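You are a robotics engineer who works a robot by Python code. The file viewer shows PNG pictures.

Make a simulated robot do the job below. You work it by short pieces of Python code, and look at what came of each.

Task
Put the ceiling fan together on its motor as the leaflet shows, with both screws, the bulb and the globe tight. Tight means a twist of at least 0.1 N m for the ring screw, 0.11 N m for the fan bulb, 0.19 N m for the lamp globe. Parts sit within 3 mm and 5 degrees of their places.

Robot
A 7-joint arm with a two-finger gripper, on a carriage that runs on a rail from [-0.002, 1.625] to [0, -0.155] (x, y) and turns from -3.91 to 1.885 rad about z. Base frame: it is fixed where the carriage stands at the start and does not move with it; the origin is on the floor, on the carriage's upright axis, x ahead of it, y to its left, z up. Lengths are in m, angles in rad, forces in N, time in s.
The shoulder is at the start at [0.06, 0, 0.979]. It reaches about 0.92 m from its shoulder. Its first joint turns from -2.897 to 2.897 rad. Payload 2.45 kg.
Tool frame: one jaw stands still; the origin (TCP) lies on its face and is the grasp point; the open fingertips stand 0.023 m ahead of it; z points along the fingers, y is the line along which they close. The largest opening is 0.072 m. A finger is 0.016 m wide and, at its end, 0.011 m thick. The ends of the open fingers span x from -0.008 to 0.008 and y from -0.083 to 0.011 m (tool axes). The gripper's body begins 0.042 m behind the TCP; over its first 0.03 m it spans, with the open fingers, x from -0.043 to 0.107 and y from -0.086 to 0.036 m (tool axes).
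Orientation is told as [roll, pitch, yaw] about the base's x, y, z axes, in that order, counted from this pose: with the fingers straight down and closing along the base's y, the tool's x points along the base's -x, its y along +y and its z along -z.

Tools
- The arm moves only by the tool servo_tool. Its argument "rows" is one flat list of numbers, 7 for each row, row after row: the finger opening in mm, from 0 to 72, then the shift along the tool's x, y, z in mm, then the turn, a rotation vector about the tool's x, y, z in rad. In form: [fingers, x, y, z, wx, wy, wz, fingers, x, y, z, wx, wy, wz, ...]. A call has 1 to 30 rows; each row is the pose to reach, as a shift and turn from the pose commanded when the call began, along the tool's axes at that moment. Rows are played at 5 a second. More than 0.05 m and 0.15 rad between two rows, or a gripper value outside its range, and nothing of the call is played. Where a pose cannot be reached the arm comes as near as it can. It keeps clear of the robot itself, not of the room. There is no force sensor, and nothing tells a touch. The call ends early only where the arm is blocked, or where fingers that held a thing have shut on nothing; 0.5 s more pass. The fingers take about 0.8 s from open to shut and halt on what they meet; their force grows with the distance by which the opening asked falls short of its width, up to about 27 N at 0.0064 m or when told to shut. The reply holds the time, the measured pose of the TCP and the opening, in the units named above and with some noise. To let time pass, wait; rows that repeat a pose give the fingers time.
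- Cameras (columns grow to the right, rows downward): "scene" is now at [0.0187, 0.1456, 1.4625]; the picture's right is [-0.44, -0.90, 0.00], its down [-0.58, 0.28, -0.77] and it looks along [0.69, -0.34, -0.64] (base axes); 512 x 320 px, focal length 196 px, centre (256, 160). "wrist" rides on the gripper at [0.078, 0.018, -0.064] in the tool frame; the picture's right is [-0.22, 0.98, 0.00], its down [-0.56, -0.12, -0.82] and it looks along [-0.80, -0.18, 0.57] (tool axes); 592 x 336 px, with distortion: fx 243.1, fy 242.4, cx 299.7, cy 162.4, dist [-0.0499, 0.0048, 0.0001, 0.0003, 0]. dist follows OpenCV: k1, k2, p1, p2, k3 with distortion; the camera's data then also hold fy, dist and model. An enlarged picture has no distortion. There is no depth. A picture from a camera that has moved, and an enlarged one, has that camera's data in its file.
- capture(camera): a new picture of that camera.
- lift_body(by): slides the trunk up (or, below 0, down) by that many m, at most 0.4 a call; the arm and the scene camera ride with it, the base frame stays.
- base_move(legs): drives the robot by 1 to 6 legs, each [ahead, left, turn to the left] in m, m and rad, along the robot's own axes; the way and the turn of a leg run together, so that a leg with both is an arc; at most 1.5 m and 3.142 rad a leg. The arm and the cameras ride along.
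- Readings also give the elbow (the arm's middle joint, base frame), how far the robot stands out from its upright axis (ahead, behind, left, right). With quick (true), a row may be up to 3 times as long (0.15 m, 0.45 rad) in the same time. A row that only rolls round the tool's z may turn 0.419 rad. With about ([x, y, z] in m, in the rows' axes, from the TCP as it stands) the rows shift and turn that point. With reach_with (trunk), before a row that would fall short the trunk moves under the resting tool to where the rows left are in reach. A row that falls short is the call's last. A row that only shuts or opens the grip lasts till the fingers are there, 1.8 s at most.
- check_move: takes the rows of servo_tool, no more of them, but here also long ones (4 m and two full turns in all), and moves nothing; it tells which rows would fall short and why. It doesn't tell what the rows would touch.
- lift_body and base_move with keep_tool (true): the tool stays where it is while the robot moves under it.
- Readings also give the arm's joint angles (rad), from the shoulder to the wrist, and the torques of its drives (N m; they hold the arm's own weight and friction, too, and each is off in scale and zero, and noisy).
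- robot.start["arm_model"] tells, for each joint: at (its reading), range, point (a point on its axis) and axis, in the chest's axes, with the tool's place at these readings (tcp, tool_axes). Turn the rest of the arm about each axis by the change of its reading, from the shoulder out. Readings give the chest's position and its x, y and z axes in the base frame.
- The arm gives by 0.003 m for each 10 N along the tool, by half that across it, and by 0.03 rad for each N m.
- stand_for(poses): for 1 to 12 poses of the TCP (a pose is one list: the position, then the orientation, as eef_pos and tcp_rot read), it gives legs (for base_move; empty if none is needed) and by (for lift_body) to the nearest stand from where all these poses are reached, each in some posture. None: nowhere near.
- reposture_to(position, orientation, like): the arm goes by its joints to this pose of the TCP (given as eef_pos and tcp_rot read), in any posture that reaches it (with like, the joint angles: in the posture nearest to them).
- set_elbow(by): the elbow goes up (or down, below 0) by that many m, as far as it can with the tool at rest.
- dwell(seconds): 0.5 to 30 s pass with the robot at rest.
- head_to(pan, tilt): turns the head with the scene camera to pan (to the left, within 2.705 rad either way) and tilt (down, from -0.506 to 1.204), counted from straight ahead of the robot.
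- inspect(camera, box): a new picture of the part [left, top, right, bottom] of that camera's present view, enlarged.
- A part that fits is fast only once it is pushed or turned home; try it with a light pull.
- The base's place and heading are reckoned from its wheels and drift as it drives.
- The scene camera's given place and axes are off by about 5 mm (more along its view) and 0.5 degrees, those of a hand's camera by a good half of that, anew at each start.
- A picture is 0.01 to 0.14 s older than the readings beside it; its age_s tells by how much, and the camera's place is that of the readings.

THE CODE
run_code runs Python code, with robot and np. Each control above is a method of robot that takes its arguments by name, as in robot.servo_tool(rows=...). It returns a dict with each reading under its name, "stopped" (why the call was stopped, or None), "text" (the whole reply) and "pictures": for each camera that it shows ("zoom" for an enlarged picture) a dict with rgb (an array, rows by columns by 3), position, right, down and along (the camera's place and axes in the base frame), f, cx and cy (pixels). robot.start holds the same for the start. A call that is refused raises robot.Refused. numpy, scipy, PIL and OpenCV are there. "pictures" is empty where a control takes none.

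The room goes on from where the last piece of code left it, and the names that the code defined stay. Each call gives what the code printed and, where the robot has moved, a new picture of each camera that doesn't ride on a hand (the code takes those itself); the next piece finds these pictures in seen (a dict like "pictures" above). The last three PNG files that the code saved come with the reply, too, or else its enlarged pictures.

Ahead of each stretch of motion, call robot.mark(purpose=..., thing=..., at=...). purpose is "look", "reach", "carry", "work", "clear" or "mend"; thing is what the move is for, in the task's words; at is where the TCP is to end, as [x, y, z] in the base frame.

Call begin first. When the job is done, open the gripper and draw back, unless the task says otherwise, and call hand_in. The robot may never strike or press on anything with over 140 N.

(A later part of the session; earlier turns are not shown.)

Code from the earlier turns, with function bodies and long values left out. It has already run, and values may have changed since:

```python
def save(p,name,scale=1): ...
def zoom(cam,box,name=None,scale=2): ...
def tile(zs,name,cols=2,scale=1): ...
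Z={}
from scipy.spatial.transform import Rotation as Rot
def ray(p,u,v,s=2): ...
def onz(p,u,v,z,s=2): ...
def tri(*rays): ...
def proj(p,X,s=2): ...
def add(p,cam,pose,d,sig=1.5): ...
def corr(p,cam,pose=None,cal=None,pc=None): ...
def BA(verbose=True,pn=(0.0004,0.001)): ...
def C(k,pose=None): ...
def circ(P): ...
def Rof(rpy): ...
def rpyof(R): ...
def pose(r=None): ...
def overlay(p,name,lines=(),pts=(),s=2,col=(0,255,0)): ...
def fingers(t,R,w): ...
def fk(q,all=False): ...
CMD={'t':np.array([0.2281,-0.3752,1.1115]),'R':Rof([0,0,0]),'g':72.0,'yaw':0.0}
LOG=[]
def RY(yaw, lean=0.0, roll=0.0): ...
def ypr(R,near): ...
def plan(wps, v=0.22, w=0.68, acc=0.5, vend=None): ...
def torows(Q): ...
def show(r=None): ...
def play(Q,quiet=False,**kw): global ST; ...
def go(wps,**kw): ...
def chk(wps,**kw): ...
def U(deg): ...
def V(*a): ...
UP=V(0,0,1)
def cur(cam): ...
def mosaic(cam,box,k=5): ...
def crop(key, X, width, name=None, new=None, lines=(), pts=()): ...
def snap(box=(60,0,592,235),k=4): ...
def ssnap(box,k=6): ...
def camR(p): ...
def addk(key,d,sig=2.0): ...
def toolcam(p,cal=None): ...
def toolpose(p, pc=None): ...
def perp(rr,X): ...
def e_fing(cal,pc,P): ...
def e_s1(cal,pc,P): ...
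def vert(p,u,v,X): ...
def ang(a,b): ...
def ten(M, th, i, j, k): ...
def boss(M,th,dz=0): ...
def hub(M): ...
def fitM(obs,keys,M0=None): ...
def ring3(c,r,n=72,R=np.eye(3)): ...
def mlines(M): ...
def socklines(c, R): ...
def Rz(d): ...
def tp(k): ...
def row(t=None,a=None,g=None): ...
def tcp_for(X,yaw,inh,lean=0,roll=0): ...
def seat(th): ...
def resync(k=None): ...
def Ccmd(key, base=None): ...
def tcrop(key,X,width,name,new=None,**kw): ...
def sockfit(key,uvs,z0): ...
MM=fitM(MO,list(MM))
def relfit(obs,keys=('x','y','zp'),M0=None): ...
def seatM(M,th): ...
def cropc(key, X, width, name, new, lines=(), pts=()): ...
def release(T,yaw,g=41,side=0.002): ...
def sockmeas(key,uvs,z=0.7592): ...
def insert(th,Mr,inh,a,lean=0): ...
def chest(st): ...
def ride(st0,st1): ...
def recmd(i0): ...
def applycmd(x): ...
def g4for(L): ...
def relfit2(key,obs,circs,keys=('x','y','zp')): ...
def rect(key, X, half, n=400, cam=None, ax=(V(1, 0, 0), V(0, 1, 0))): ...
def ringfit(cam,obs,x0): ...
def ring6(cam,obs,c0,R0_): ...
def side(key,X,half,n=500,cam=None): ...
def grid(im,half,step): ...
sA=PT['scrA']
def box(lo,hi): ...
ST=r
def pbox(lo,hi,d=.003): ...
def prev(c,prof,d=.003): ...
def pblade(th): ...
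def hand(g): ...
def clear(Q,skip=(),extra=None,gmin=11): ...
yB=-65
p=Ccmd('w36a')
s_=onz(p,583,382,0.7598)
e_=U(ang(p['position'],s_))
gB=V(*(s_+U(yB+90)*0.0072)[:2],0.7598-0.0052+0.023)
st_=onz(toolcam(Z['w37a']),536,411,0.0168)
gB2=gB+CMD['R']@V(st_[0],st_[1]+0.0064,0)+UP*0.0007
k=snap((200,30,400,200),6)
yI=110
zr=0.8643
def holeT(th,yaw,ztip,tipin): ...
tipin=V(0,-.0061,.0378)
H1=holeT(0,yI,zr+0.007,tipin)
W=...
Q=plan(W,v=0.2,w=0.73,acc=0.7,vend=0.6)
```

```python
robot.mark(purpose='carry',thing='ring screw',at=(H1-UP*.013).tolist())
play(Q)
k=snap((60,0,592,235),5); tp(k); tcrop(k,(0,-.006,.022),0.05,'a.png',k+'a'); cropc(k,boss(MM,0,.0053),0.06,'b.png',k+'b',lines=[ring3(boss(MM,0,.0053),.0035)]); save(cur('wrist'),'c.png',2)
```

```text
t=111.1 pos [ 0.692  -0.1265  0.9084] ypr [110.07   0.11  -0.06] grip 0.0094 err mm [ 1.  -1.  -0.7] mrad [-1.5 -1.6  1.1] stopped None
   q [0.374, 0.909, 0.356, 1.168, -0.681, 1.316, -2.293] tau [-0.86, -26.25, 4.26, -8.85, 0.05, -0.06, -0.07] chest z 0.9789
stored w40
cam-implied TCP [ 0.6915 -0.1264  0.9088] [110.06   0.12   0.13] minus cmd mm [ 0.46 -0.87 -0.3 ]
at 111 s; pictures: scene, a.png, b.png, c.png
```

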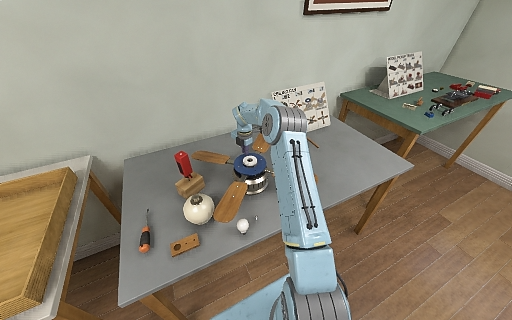

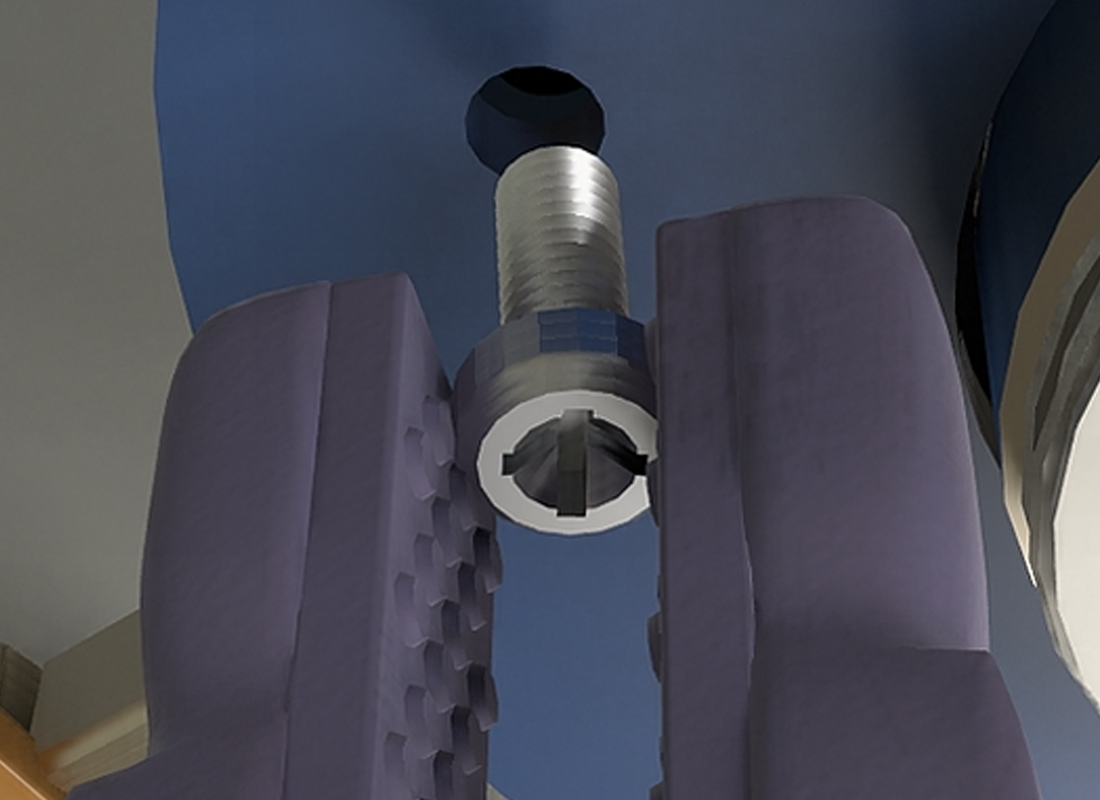

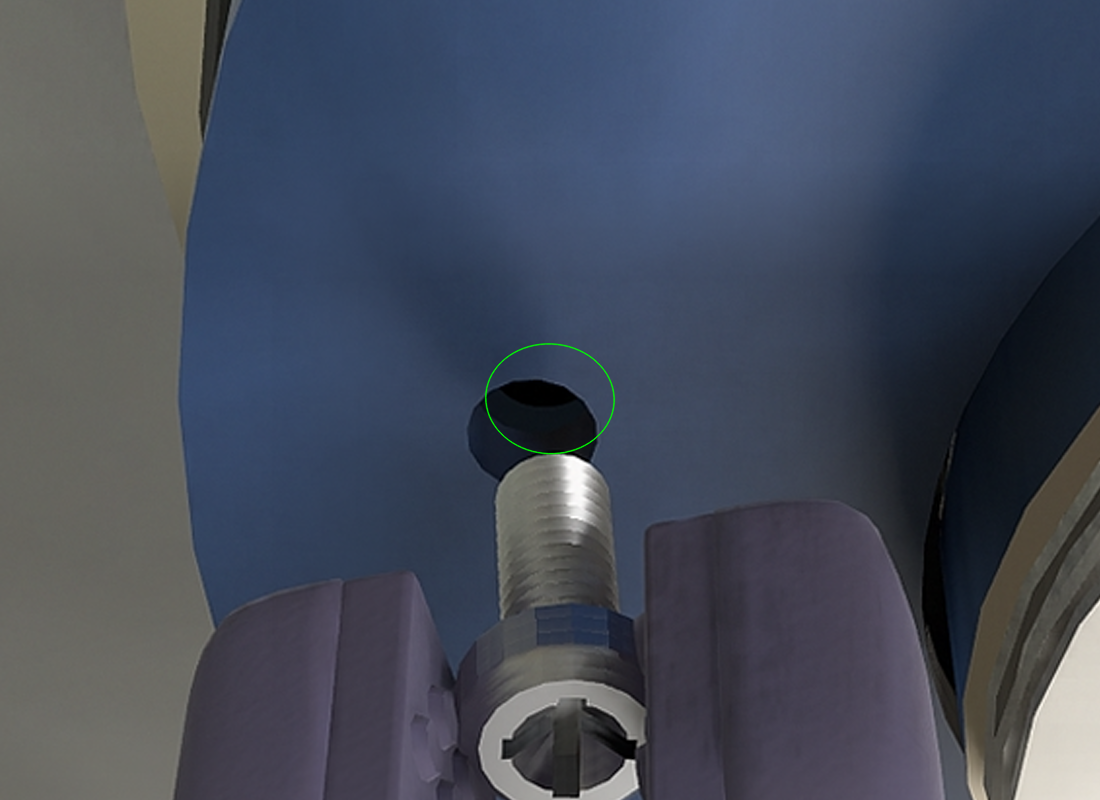

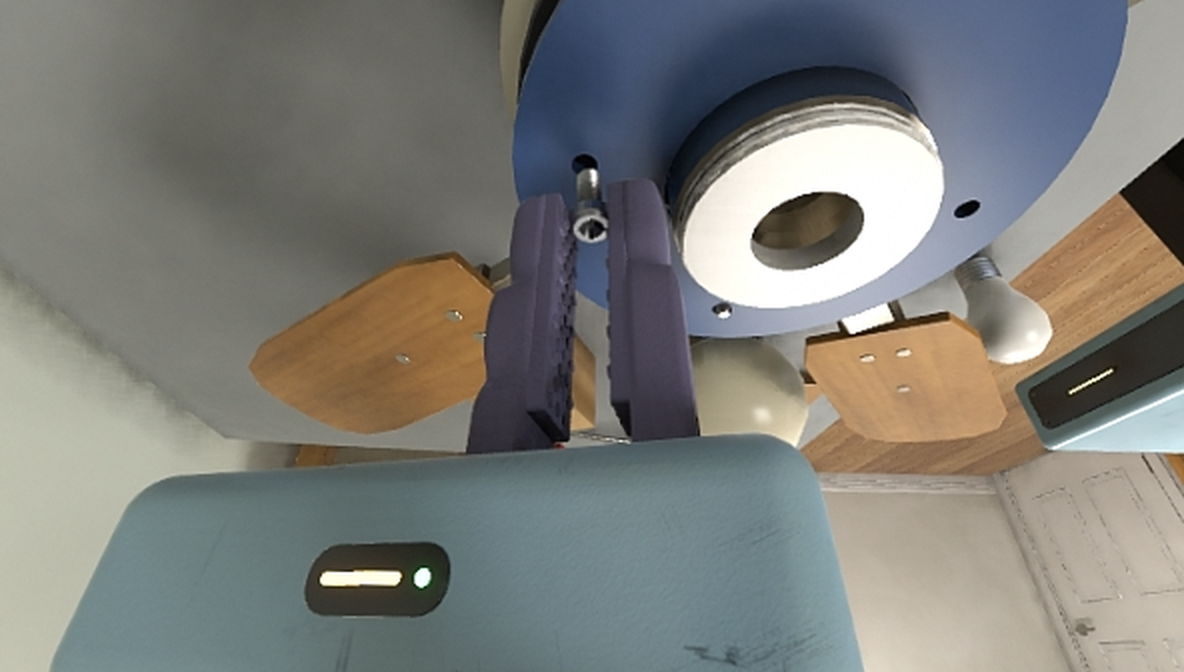

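```python
cropc('w40',hub(MM)-UP*.015,0.15,'a.png','w40c');
```

```text
at 111 s; pictures: a.png
```

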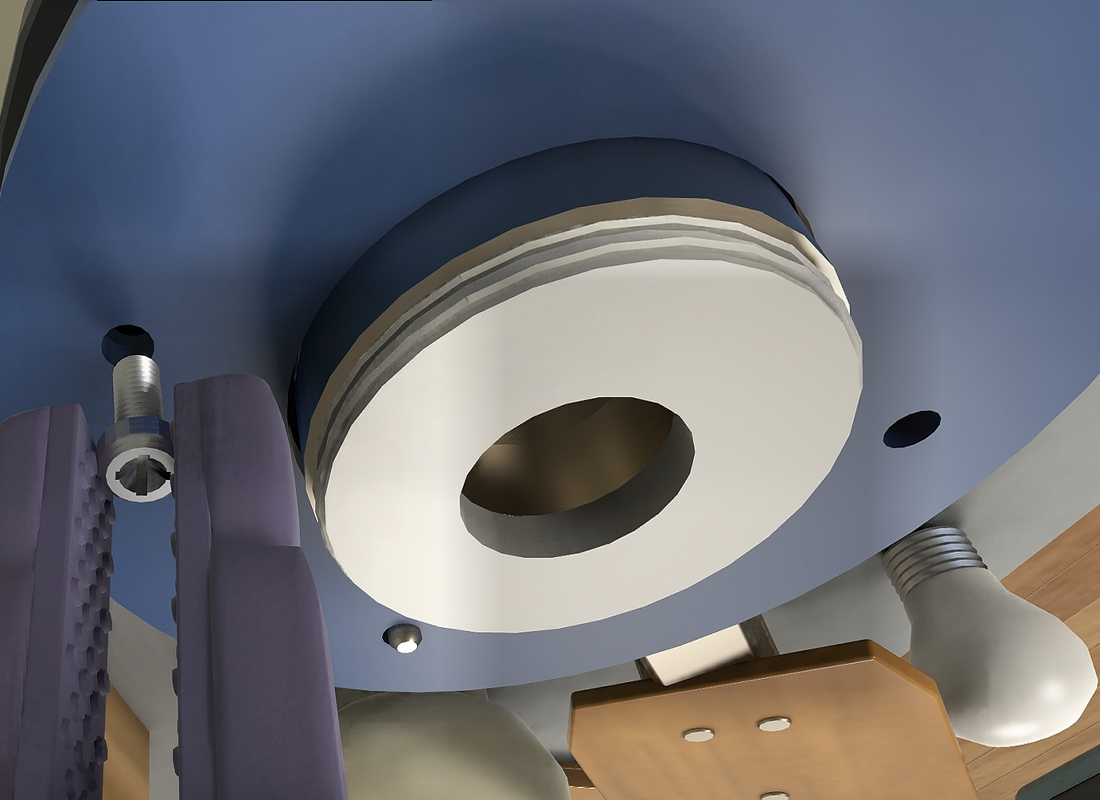

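```python
p=Ccmd('w40c')
x=ringfit(p,[(0,128,346),(180,912,429),(90,401,635)],np.r_[hub(MM)[:2],zr,0.35])
Mr=relfit2('w40c',[(boss,(90,.0098),407,646)],[(.0143,460,500),(.0143,526,558),(.0143,694,450),(.0143,612,397),(.0143,512,427),(.0143,650,520)])
print('ring hole',x[:3]+U(x[3])*.057,'boss',boss(Mr,0),'gap',x[2]-.004-boss(Mr,0)[2])
# screw in the hand: depth from the picture before the grip (standing on the table)
pc=toolcam(Z['w38a']); 
for zz in(.0178,.0185,.0192):
    h=onz(pc,538,468,zz); print(zz,h,'head dia',np.linalg.norm(onz(pc,417,440,zz+.0008)-h-V(0,0,.0008))*2,'cross',np.linalg.norm(onz(pc,466,467,zz)-onz(pc,611,472,zz)))
pc2=Ccmd('w36a'); print('cross',np.linalg.norm(onz(pc2,522,380,.7603)-onz(pc2,644,386,.7603)))
pc=toolcam(Z['w40a']); head=onz(pc,575,463,.0185); tip=(onz(pc,497,197,.0372)+onz(pc,619,193,.0372))/2; print(head,tip)
pc=toolcam(Z['w38a']); print('before',onz(pc,538,468,.0185),(onz(pc,482,198,.0372)+onz(pc,605,198,.0372))/2)
print('tip now',CMD['t']+RY(110.06,.11,.03)@tip)
```

```text
[ 0.6406 -0.1231  0.8664  0.231 ] [-0.2  0.1  0.1  0.4  0.2 -0.7]
{'x': 0.63942, 'y': -0.12208, 'zp': 0.83878} [ 0.7 -0.5 -1.7  0.2 -0.1 -0.9  1.6  0. ]
ring hole [ 0.6976 -0.1229  0.8664] boss [ 0.6964 -0.1217  0.8584] gap 0.004023356416011814
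0.0178 [-0.     -0.0065  0.0178] head dia 0.010895604979241837 cross 0.006465887596701589
0.0185 [-0.0007 -0.0067  0.0185] head dia 0.010988170527484912 cross 0.006520341141911757
0.0192 [-0.0014 -0.0069  0.0192] head dia 0.011080750847616972 cross 0.006574794687121945
cross 0.006570673089659608
[-0.0008 -0.005   0.0185] [-0.0007 -0.006   0.0372]
before [-0.0007 -0.0067  0.0185] [-0.0007 -0.0067  0.0372]
tip now [ 0.6964 -0.1229  0.8719]
at 111 s; pictures: none, as the robot has not moved
```

```python
H1=CMD['t']+V(0.0011,0,0)
robot.mark(purpose='carry',thing='ring screw',at=(H1-UP*.012).tolist())
play([row(H1-UP*z/1000,yI) for z in(1.5,3.5,5.5,7.5,9)])
def look(box=(200,30,400,200),X=(0,-.006,.026),w=0.05,name='a.png',kk=6):
    k=snap(box,kk); tp(k); im=tcrop(k,X,w,name,k+'a'); return k,im
k,_=look()
```

```text
t=112.3 pos [ 0.693  -0.1255  0.9005] ypr [109.95   0.     0.06] grip 0.0094 err mm [0.9 0.  0.4] mrad [-0.3  0.9 -0.9] stopped None
   q [0.372, 0.923, 0.354, 1.169, -0.679, 1.299, -2.283] tau [-0.65, -26.17, 3.71, -8.28, 0.08, -0.3, -0.06] chest z 0.9789
stored w41
cam-implied TCP [ 0.6936 -0.1268  0.8998] [109.96   0.04   0.08] minus cmd mm [ 1.53 -1.26 -0.28]
at 112 s; pictures: scene, a.png
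```

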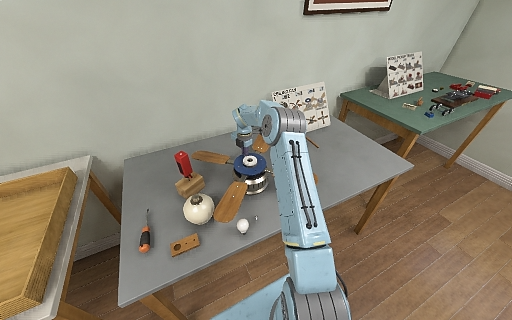

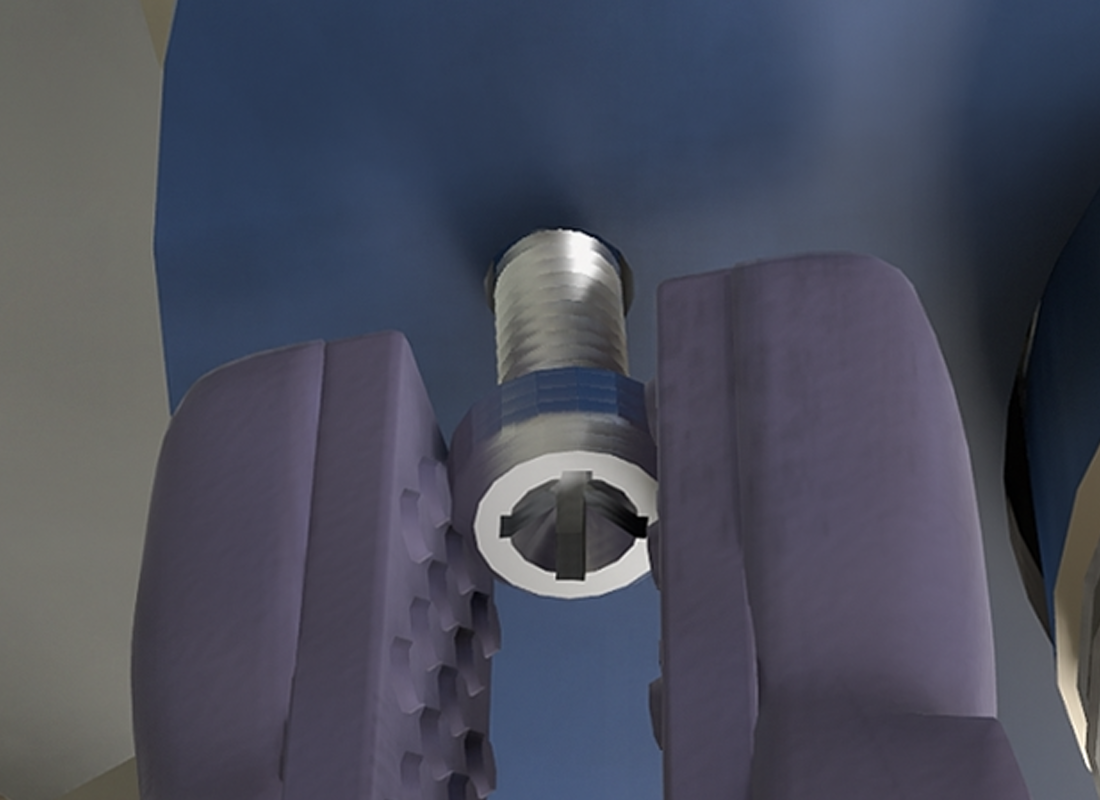

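```python
def holez(key,u,v,ax=(-.0007,-.0056)):
    X,e=tri(ray(toolcam(Z[key]),u,v),(V(*ax,0),UP)); print(key,'point on the screw axis, tool z mm',round(X[2]*1000,2),e); return X[2]
holez('w41a',560,286)
play([row(H1-UP*z/1000,yI) for z in(10.5,12,13.5,15)])
k,_=look()
```

```text
w41a point on the screw axis, tool z mm 34.63 [0.1, 0.1]
t=113.4 pos [ 0.6939 -0.1257  0.8938] ypr [109.95   0.11   0.06] grip 0.0094 err mm [ 1.8 -0.2 -0.3] mrad [-2.2  0.3 -0.9] stopped None
   q [0.372, 0.93, 0.353, 1.171, -0.677, 1.286, -2.278] tau [-0.29, -26.32, 3.85, -8.32, 0.13, -0.31, -0.07] chest z 0.9789
stored w42
cam-implied TCP [ 0.693  -0.1267  0.8931] [110.     0.21   0.14] minus cmd mm [ 0.88 -1.16 -1.03]
at 113 s; pictures: scene, a.png
```

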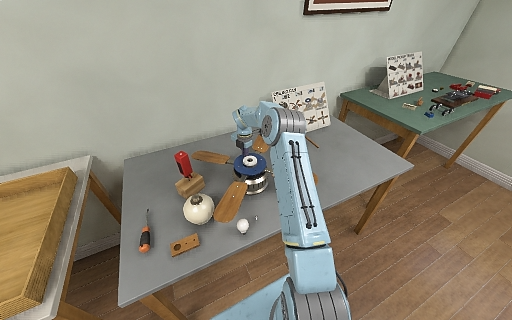

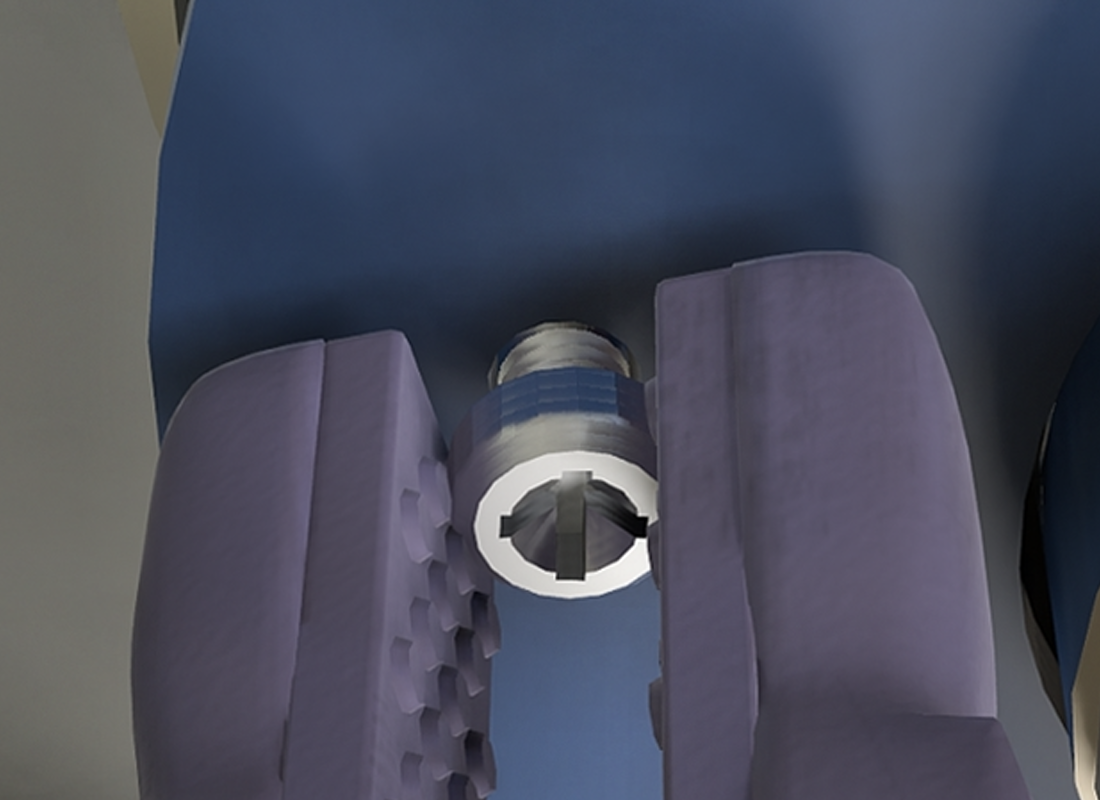

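```python
holez('w42a',562,378)
play([row(H1-UP*z/1000,yI) for z in(16,17,18)])
k,_=look()
```

```text
w42a point on the screw axis, tool z mm 28.16 [0.02, 0.02]
t=114.2 pos [ 0.6922 -0.1258  0.8911] ypr [109.95   0.     0.06] grip 0.0094 err mm [ 0.1 -0.3  0. ] mrad [-0.3  0.9 -0.9] stopped None
   q [0.372, 0.934, 0.353, 1.173, -0.677, 1.281, -2.274] tau [-0.42, -25.02, 3.63, -7.19, 0.13, -0.24, -0.02] chest z 0.9789
stored w43
cam-implied TCP [ 0.6926 -0.1251  0.8917] [109.91   0.09   0.14] minus cmd mm [0.44 0.48 0.64]
at 114 s; pictures: scene, a.png
```

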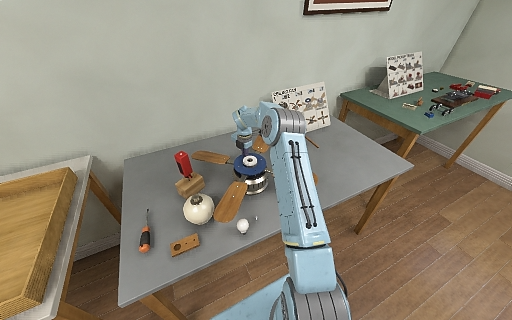

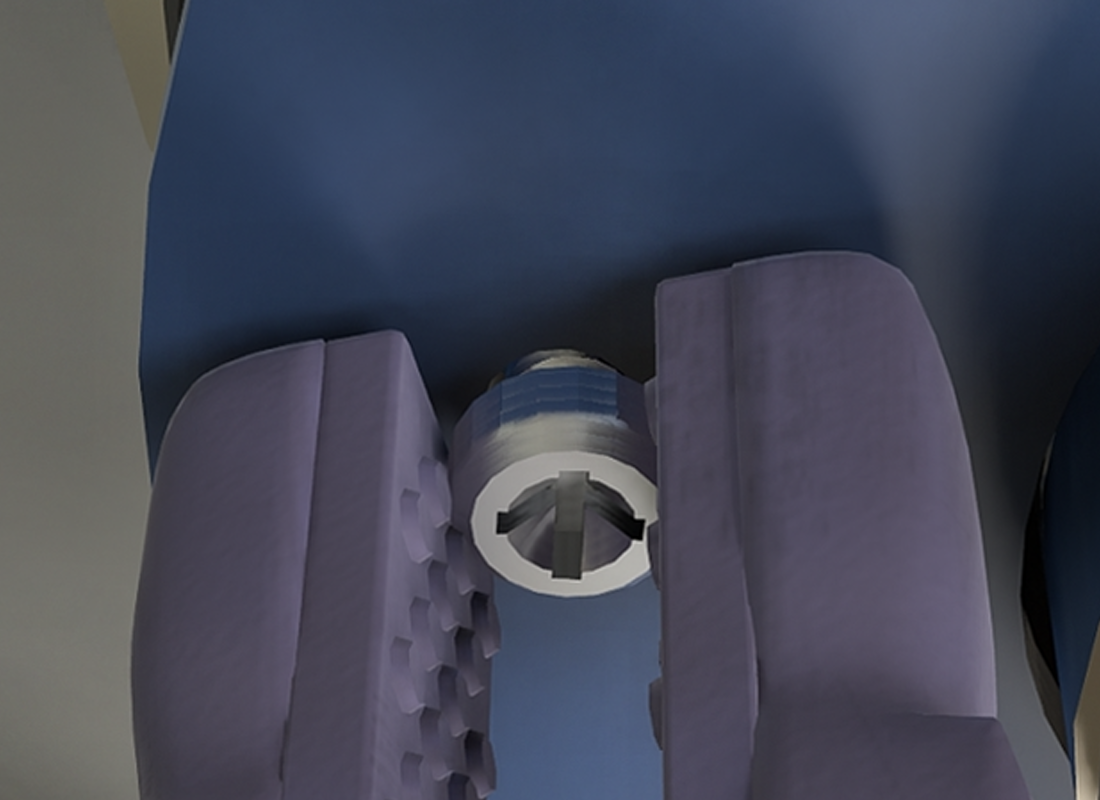

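```python
def turn(deg,about,dz=0.0,step=20.0,g=None,quiet=False,pre=(),post=(),ease=True):
    # deg>0: clockwise seen from above, about a line along the tool's z; dz (m) further along the tool
    global ST
    n=max(1,int(np.ceil(abs(deg)/step)))
    inc=np.ones(n)
    if ease and n>=3: inc=np.r_[.5,np.ones(n-1),.5]
    s=np.cumsum(inc)/inc.sum(); g=CMD['g'] if g is None else g
    rows=[]
    for gg in pre: rows+=[gg,0,0,0,0,0,0]
    for f in s: rows+=[float(g),0,0,float(dz*f*1000),0,0,float(np.radians(deg)*f)]
    for gg in post: rows+=[gg]+rows[-6:]
    ab=V(about[0],about[1],0)
    r=robot.servo_tool(rows=[float(x) for x in rows],about=ab.tolist()); ST=r
    R1=CMD['R']@Rz(deg); CMD.update(t=CMD['t']+CMD['R']@(ab+V(0,0,dz))-R1@ab,R=R1,g=rows[-7],yaw=CMD['yaw']-deg)
    LOG.append(({k:v for k,v in r.items() if k!='pictures'},dict(CMD)))
    if not quiet or r['stopped']: show(r); print('   allow',r.get("joints allow a turn about the tool's z of"))
    if r['stopped']: print(r['text']); raise RuntimeError('stopped')
    return r
axS=(-.0007,-.0052)
robot.mark(purpose='work',thing='ring screw',at=CMD['t'].tolist())
try: turn(140,axS,dz=0.0004,step=18)
except robot.Refused as e:
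    print('refused',e); turn(140,axS,step=18)
k,_=look((60,0,592,235),kk=5)
```

```text
t=116.4 pos [ 0.6987 -0.1205  0.8916] ypr [-30.31  -0.34  -0.06] grip 0.0094 err mm [-0.1 -2.2  0.9] mrad [-3.9 -4.7 -5.4] stopped None
   q [0.091, 0.929, -0.194, 1.148, -0.18, 1.267, -0.11] tau [-2.02, -24.74, 0.05, -7.47, 0.37, 0.28, -0.05] chest z 0.9789
   allow [4.538, -3.316]
stored w44
cam-implied TCP [ 0.6987 -0.1207  0.8916] [-30.24  -0.26  -0.11] minus cmd mm [-0.08 -2.41  0.89]
at 116 s; pictures: scene, a.png
```

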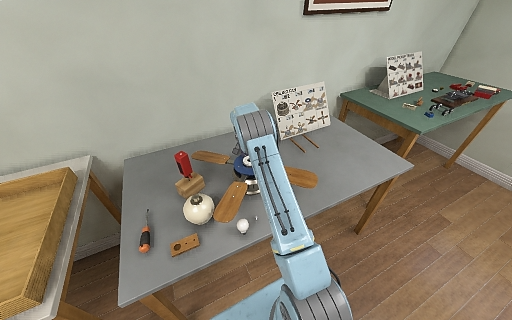

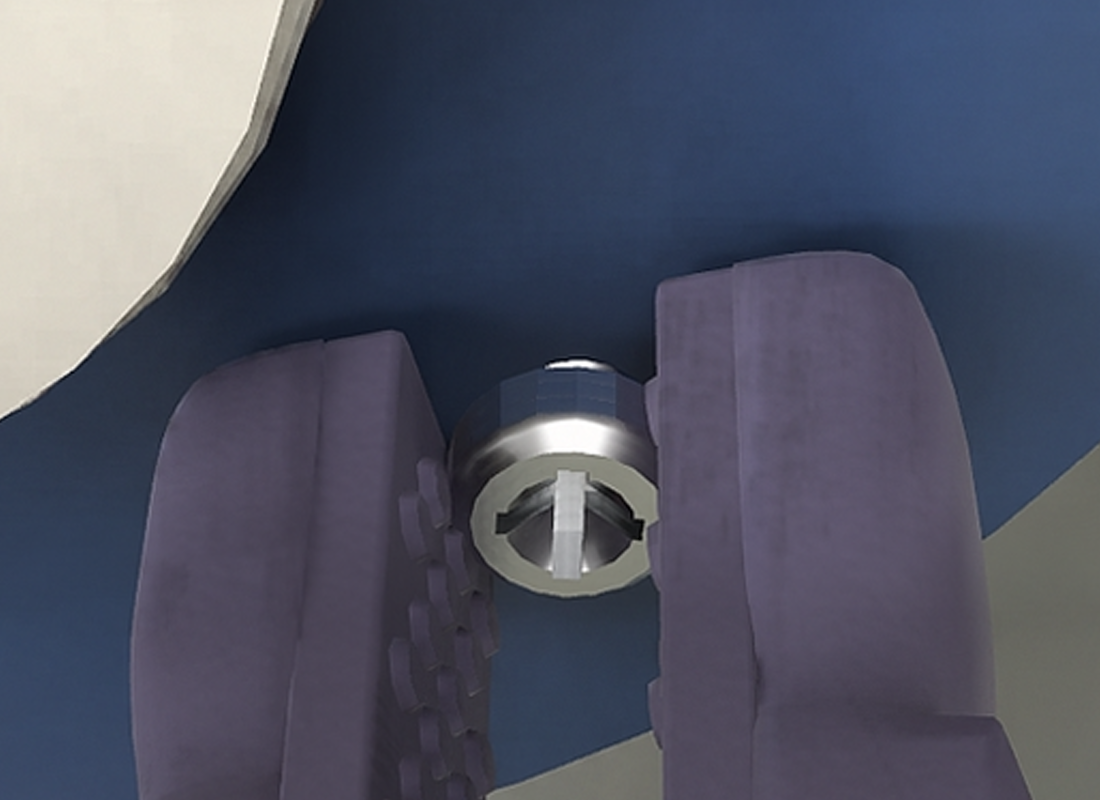

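```python
def turn(deg,about,dz=0.0,step=20.0,g=None,quiet=False,pre=(),post=(),ease=True,shift=(0,0,0)):
    # deg>0: clockwise seen from above, about a line along the tool's z; dz (m) further along the tool; shift in base axes
    global ST
    n=max(1,int(np.ceil(abs(deg)/step)))
    inc=np.ones(n)
    if ease and n>=3: inc=np.r_[.5,np.ones(n-1),.5]
    s=np.cumsum(inc)/inc.sum(); g=CMD['g'] if g is None else g
    rows=[]; d=CMD['R'].T@np.array(shift,float)+V(0,0,dz)
    for gg in pre: rows+=[gg,0,0,0,0,0,0]
    for f in s: rows+=[float(g),*(d*f*1000),0,0,float(np.radians(deg)*f)]
    for gg in post: rows+=[gg]+rows[-6:]
    ab=V(about[0],about[1],0)
    r=robot.servo_tool(rows=[float(x) for x in rows],about=ab.tolist()); ST=r
    R1=CMD['R']@Rz(deg); CMD.update(t=CMD['t']+CMD['R']@(ab+d)-R1@ab,R=R1,g=rows[-7],yaw=CMD['yaw']-deg)
    LOG.append(({k:v for k,v in r.items() if k!='pictures'},dict(CMD)))
    if not quiet or r['stopped']: show(r); print('   allow',r.get("joints allow a turn about the tool's z of"))
    if r['stopped']: print(r['text']); raise RuntimeError('stopped')
    return r
axS=(-.0002,-.0052)
try: turn(220,axS,dz=0.0006,step=18,shift=(0,-.0008,0))
except robot.Refused as e:
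    print('refused',e); turn(220,axS,dz=0.0006,step=18)
k,_=look((60,0,592,235),kk=5)
cropc(k,hub(MM)-UP*.015,0.15,'b.png',k+'c');
```

```text
t=119.5 pos [ 0.6931 -0.1251  0.8906] ypr [-250.11   -0.23   -0.29] grip 0.0094 err mm [1.6 0.5 0.5] mrad [ 5.5 -3.3 -1.9] stopped None
   q [-0.309, 1.262, -1.316, 1.18, 0.648, 1.761, 3.012] tau [-1.08, -24.43, -9.63, -3.01, 0.0, 0.15, -0.03] chest z 0.9784
   allow [0.698, -6.283]
stored w45
cam-implied TCP [ 0.6931 -0.1264  0.8915] [-250.07   -0.13   -0.28] minus cmd mm [ 1.58 -0.75  1.37]
at 119 s; pictures: scene, a.png, b.png
```

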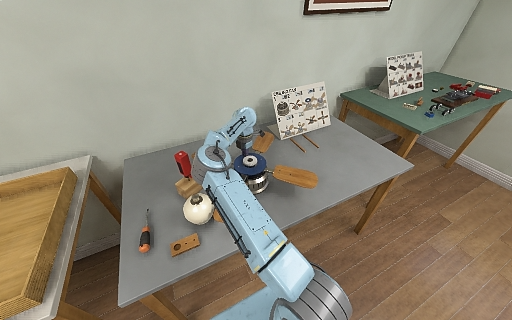

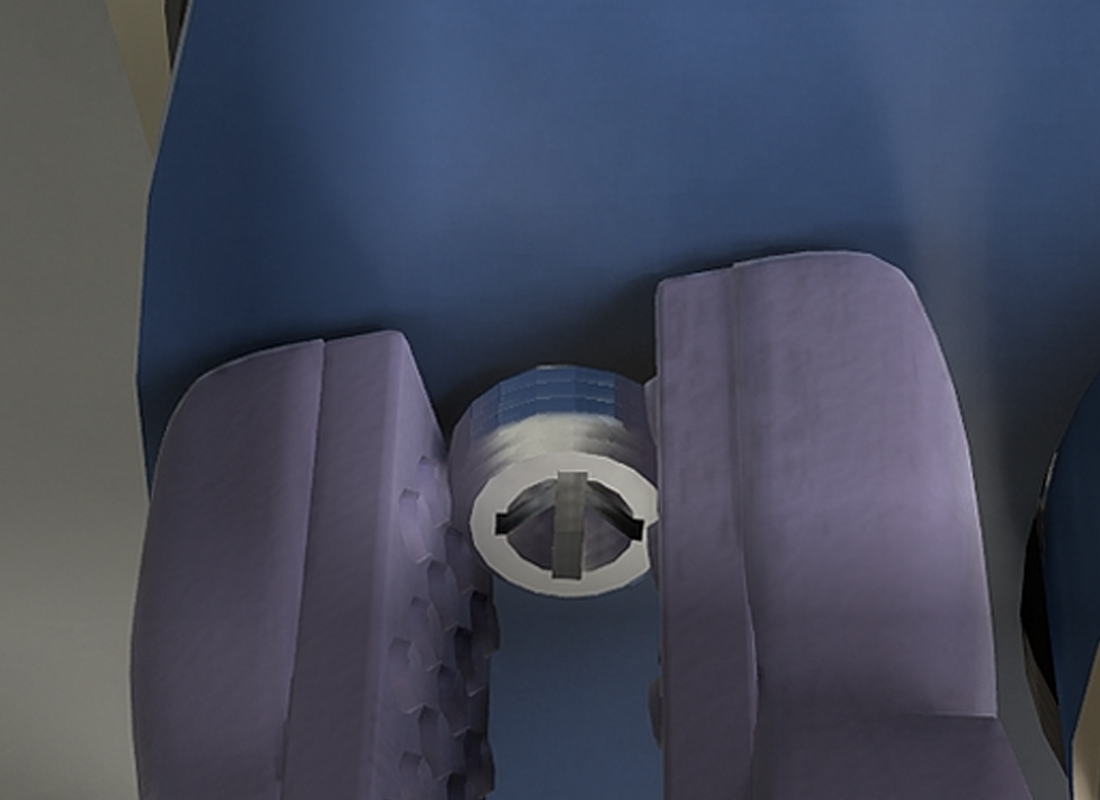

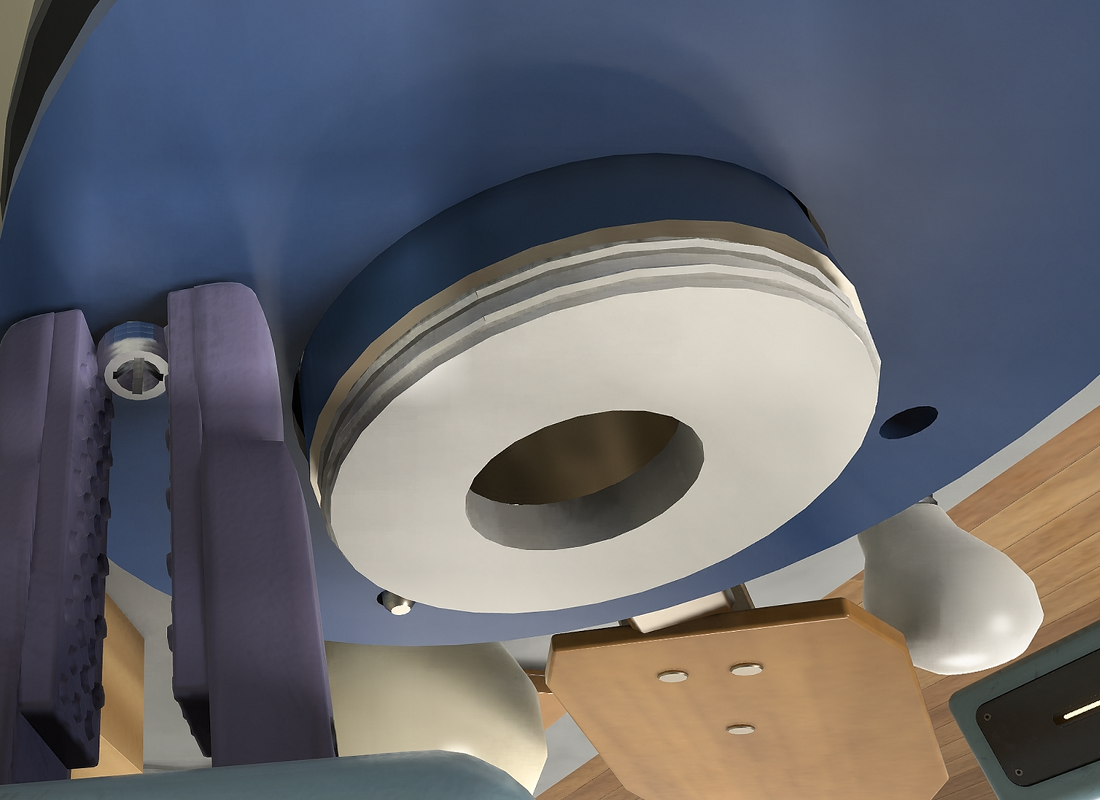

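```python
yA=55; hA=V(*(sA+U(yA+90)*0.0095)[:2],0.792)
t0_=CMD['t']+V(0.0008,0,0.0005); y0=CMD['yaw']
robot.mark(purpose='clear',thing='ring screw',at=(t0_+UP*.05).tolist())
play([row(t0_,y0,19),row(t0_+U(y0+90)*.001,y0,19)])
t0_=CMD['t'].copy()
W=[(t0_+UP*.025,y0,20),(t0_+V(-.01,0,.065),y0+25,22),(hA+V(0.02,-.02,.165),yA-25,22),(hA+V(-.007,-.007,.11),yA,22),(hA+V(-.005,-.005,.05),yA,22),(hA,yA,22)]
Q=plan(W,v=0.18,w=1.6,vend=1.2); print(len(Q),clear(Q[2:]),robot.check_move(rows=torows(Q[:30]))['text'])
robot.mark(purpose='reach',thing='ring screw',at=[float(hA[0]),float(hA[1]),0.777])
Q1=plan(W[:4],v=0.18,w=1.6)
try:
    play(Q1)
except robot.Refused as e: print('refused',e)
```

```text
t=120.4 pos [ 0.6916 -0.1272  0.8902] ypr [-249.99   -0.11   -0.29] grip 0.0183 err mm [ 0.2 -1.2 -0.4] mrad [ 3.6 -4.   0.1] stopped None
   q [-0.318, 1.297, -1.375, 1.187, 0.681, 1.81, 2.971] tau [-0.23, -26.32, -10.35, -3.2, 0.23, -0.04, -0.07] chest z 0.9792
26 {'NL': 12, 'bulb': 24} would fall short: row 13, 14, 15, 16, 17, 18 (row 13: joint 6, 7 at its end (1 is at the shoulder); short by 0.004 m and 1.658 rad; another posture of the arm reaches the last pose; with reach_with the robot looks for a place from which the rows are in reach)
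refused row 3 steps farther than a row can; nothing moved
at 120 s; pictures: scene
```

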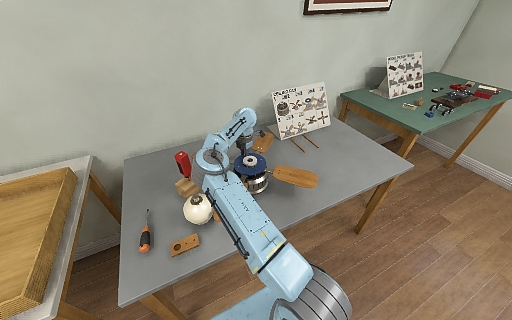

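```python
def torows(Q):
    rows=[]; last=np.zeros(3)
    for q in Q:
        rv=Rot.from_matrix(CMD['R'].T@RY(*q[3:6])).as_rotvec(); n=np.linalg.norm(rv)
        if n>1e-9: rv=min((rv*(1+2*np.pi*k/n) for k in(0,-1,1)),key=lambda v:np.linalg.norm(v-last))
        last=rv
        rows+=[float(np.clip(q[6],0,72))]+list(map(float,CMD['R'].T@(q[:3]-CMD['t'])*1000))+list(map(float,rv))
    return rows
def okay(Q):
    t=robot.check_move(rows=torows(Q))['text']; print(len(Q),'rows:',t); return t.startswith('every')
W1=[(t0_+UP*.025,y0+3,20),(t0_+V(-.015,0,.06),y0+35,22),(V(.50,-.085,.955),-30,22)]
Q=plan(W1,v=0.18,w=0.74,acc=0.35); print(clear(Q[2:]))
assert okay(Q); play(Q)
W2=[(hA+V(0.0,-.012,.15),yA-8,22),(hA+V(-.007,-.007,.11),yA,22),(hA+V(-.005,-.005,.05),yA,22),(hA,yA,22)]
Q=plan(W2,v=0.16,w=0.74,acc=0.35,vend=1.2); c_=clear(Q); print(c_)
assert okay(Q) and min(c_.values())>=8; play(Q)
k=snap((0,0,592,235)); tp(k); cropc(k,sA,0.06,'a.png',k+'a',lines=[ring3(sA-UP*.0013,.0055),ring3(V(*sA[:2],.7403),.0025)]); save(cur('wrist'),'b.png',2)
zoom('scene',[190,145,330,245],'c.png');
```

```text
{'motor': 31}
28 rows: every row is in reach
t=126.3 pos [ 0.5011 -0.0866  0.9537] ypr [-29.91  -0.11   0.11] grip 0.0214 err mm [ 1.1 -1.6 -1.3] mrad [ 0.7 -2.7  1.6] stopped None
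   q [-0.164, 0.431, -0.461, 1.962, 0.016, 0.939, -0.166] tau [-0.81, -15.83, -1.76, -7.47, -0.08, 0.05, -0.07] chest z 0.9785
{'NL': 12, 'bulb': 24}
18 rows: every row is in reach
t=130.4 pos [ 0.4272 -0.0519  0.7886] ypr [55.  0.  0.] grip 0.0214 err mm [ 1.  -1.  -3.4] mrad [0.  0.  0.1] stopped None
   q [0.108, 0.635, -0.038, 2.316, 0.066, 0.222, -1.269] tau [-0.47, -17.18, 0.68, -3.23, 0.09, -0.28, 0.01] chest z 0.9786
stored w46
cam-implied TCP [ 0.4273 -0.0523  0.791 ] [54.93  0.02  0.15] minus cmd mm [ 1.13 -1.32 -0.97]
at 130 s; pictures: scene, a.png, b.png, c.png
```

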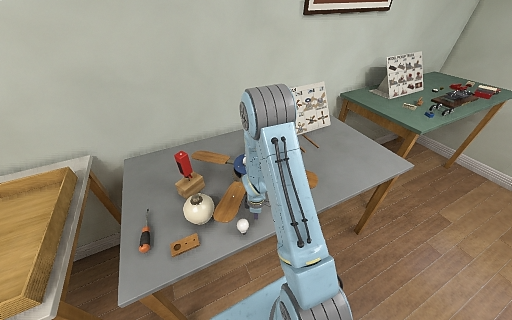

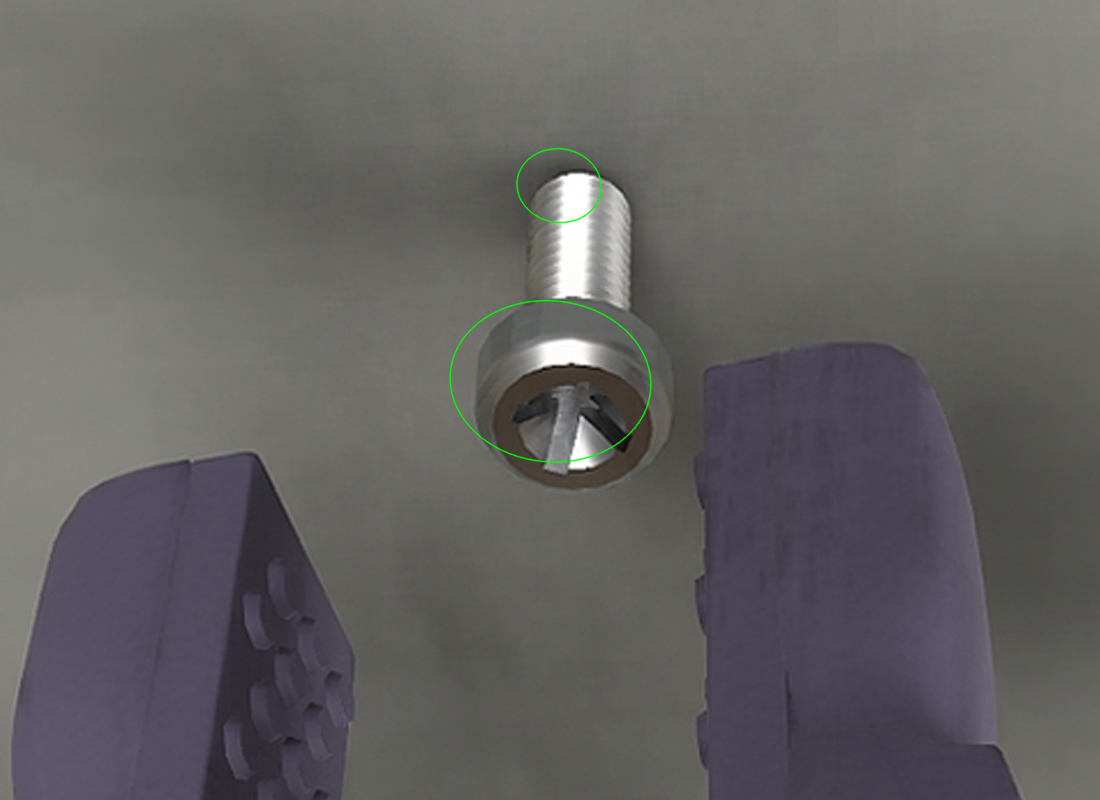

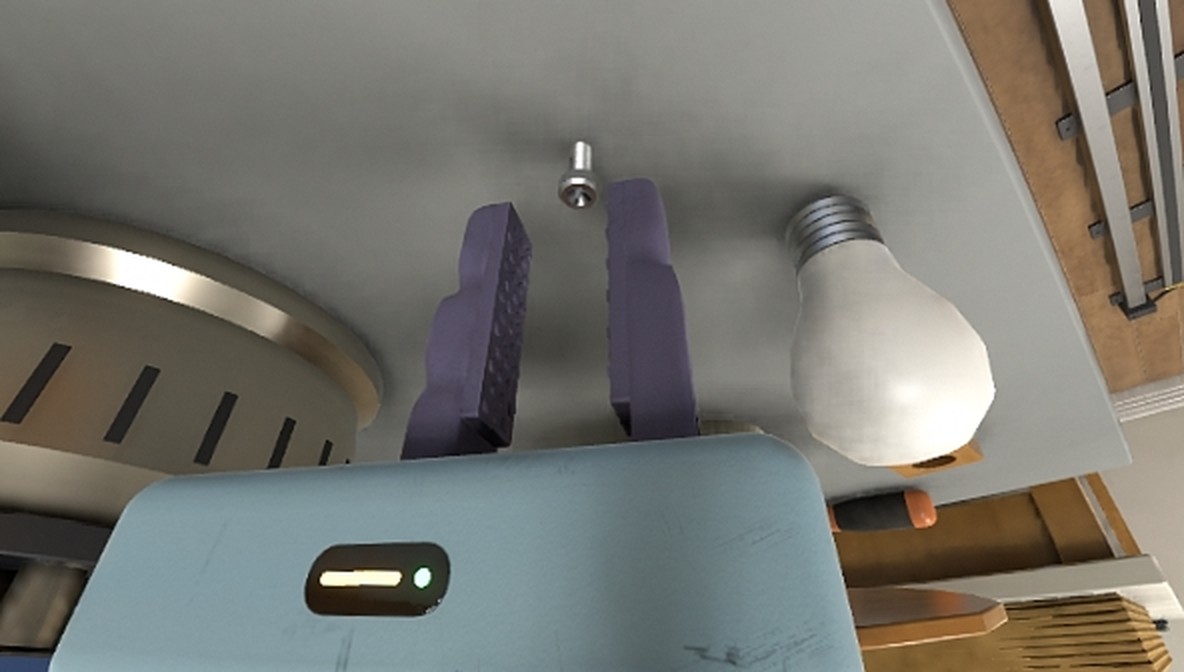

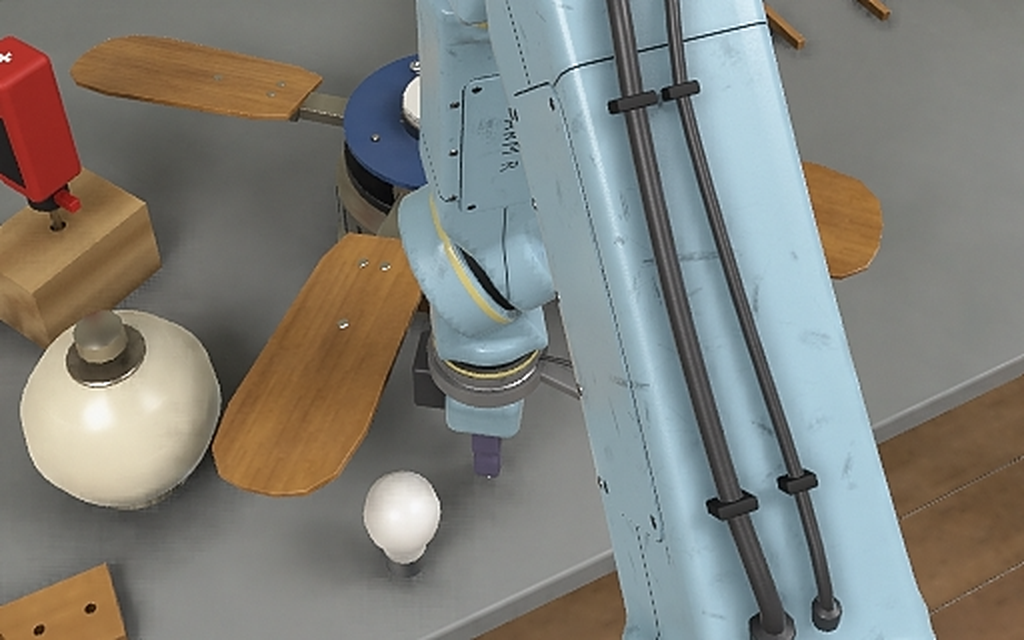

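```python
p=Ccmd('w46a'); s_=onz(p,572,428,0.7610); print(s_, 'head dia',np.linalg.norm(onz(p,475,403,.7600)-onz(p,674,408,.7600)))
gA=V(*(s_+U(yA+90)*0.0066)[:2],0.7610+0.0183)
robot.mark(purpose='reach',thing='ring screw',at=gA.tolist())
go([(gA+UP*.006+U(yA+90)*.0016,yA,20),(gA,yA,16)],v=0.03)
k,_=look(X=(0,-.006,.022))
```

```text
[ 0.4336 -0.0551  0.761 ] head dia 0.010815972878738502
t=131.7 pos [ 0.4301 -0.0524  0.7782] ypr [55.  0.  0.] grip 0.0156 err mm [ 1.9 -1.1 -1.1] mrad [0.  0.  0.1] stopped None
   q [0.113, 0.67, -0.031, 2.307, 0.073, 0.192, -1.26] tau [-0.97, -17.66, -0.28, -3.24, -0.02, -0.08, -0.1] chest z 0.9786
stored w47
cam-implied TCP [ 0.4304 -0.0527  0.7776] [54.97  0.01 -0.  ] minus cmd mm [ 2.2  -1.43 -1.72]
at 132 s; pictures: scene, a.png
```

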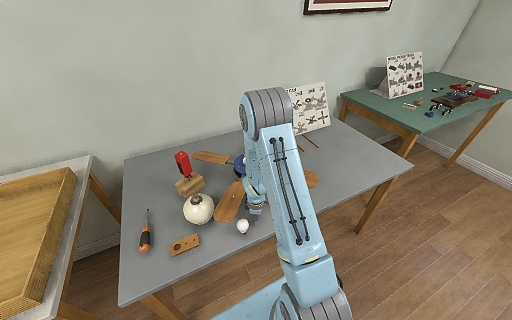

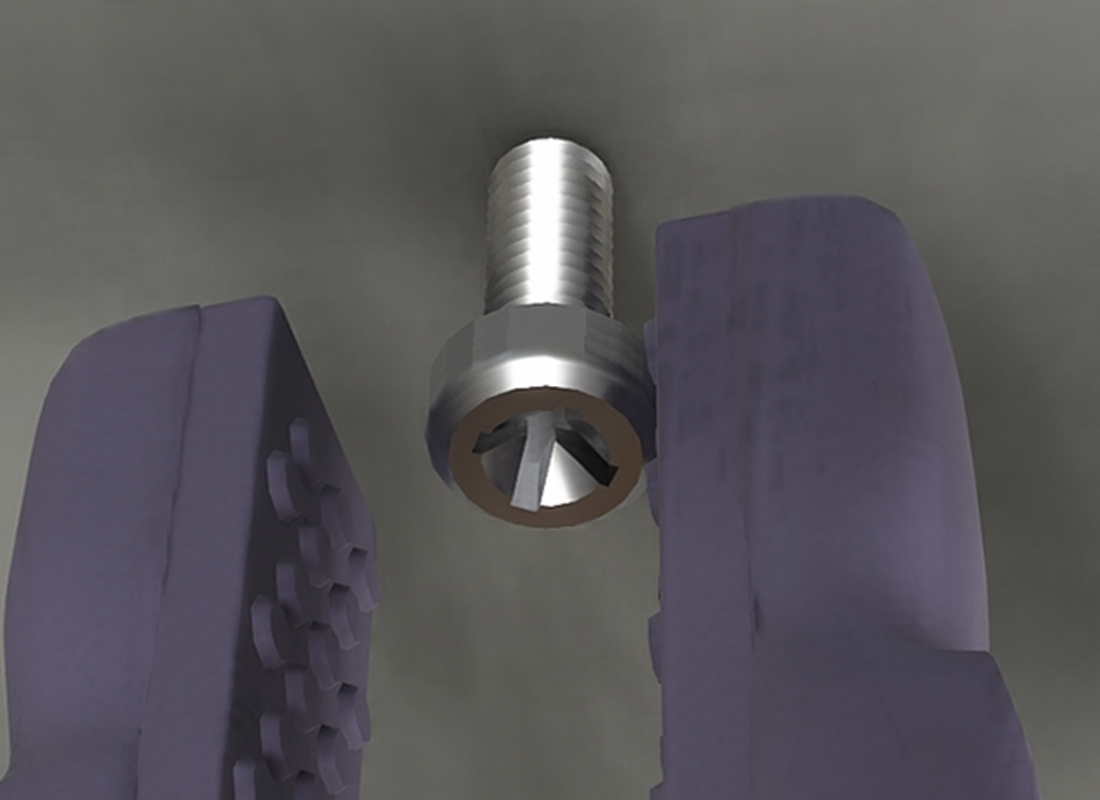

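```python
gA2=gA-U(yA+90)*0.0006
play([row(gA2,yA,16),row(gA2,yA,0),row(gA2,yA,0)])
assert 0.008<ST['grip_width']<0.012
k,_=look(X=(0,-.006,.022))
yI=115; tipin=V(-.0002,-.0056,.0378)
H2=V(0.5836-.001,-0.1233,0.8664+0.006)-RY(yI)@tipin; print(H2)
W=[(gA2+UP*.02,yA,None),(gA2+V(-.006,-.005,.07),yA,None),(gA2+V(0,-.006,.135),yA+3,None),(V(.50,-.09,.945),yA+28,None),(H2+V(-.01,.003,.025),yI-5,None),(H2,yI,None)]
Q=plan(W,v=0.16,w=0.73,acc=0.9,vend=0.7); c_=clear(Q,extra=prev((0,-.006),[(.003,.023),(.003,.038)])); print(c_)
assert okay(Q) and c_['NL']>=8
robot.mark(purpose='carry',thing='ring screw',at=(H2-UP*.018).tolist())
play(Q)
k,_=look((0,0,592,235),X=(0,-.006,.022),name='b.png',kk=5); cropc(k,hub(MM)-UP*.015,0.19,'c.png',k+'c');
```

```text
t=132.5 pos [ 0.4301 -0.0524  0.7783] ypr [55.  0.  0.] grip 0.0096 err mm [ 1.4 -0.8 -1. ] mrad [0.  0.  0.1] stopped None
   q [0.113, 0.67, -0.031, 2.307, 0.073, 0.192, -1.26] tau [-0.82, -18.07, -0.05, -3.04, 0.03, -0.2, -0.08] chest z 0.9786
stored w48
cam-implied TCP [ 0.4304 -0.0527  0.7776] [54.98  0.02 -0.  ] minus cmd mm [ 1.71 -1.08 -1.72]
[ 0.5776 -0.1258  0.9102]
{'NL': 10, 'motor': 6, 'bulb': 19}
16 rows: every row is in reach
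t=136.2 pos [ 0.579  -0.1264  0.908 ] ypr [115.05  -0.11  -0.11] grip 0.0096 err mm [ 1.4 -0.6 -2.2] mrad [ 2.7 -1.   0.9] stopped None
   q [0.328, 0.637, 0.129, 1.691, -0.356, 0.958, -2.414] tau [-0.77, -21.0, 0.9, -7.45, 0.05, -0.06, -0.06] chest z 0.979
stored w49
cam-implied TCP [ 0.5799 -0.127   0.9087] [115.06  -0.06  -0.15] minus cmd mm [ 2.27 -1.15 -1.47]
at 136 s; pictures: scene, a.png, b.png, c.png
```

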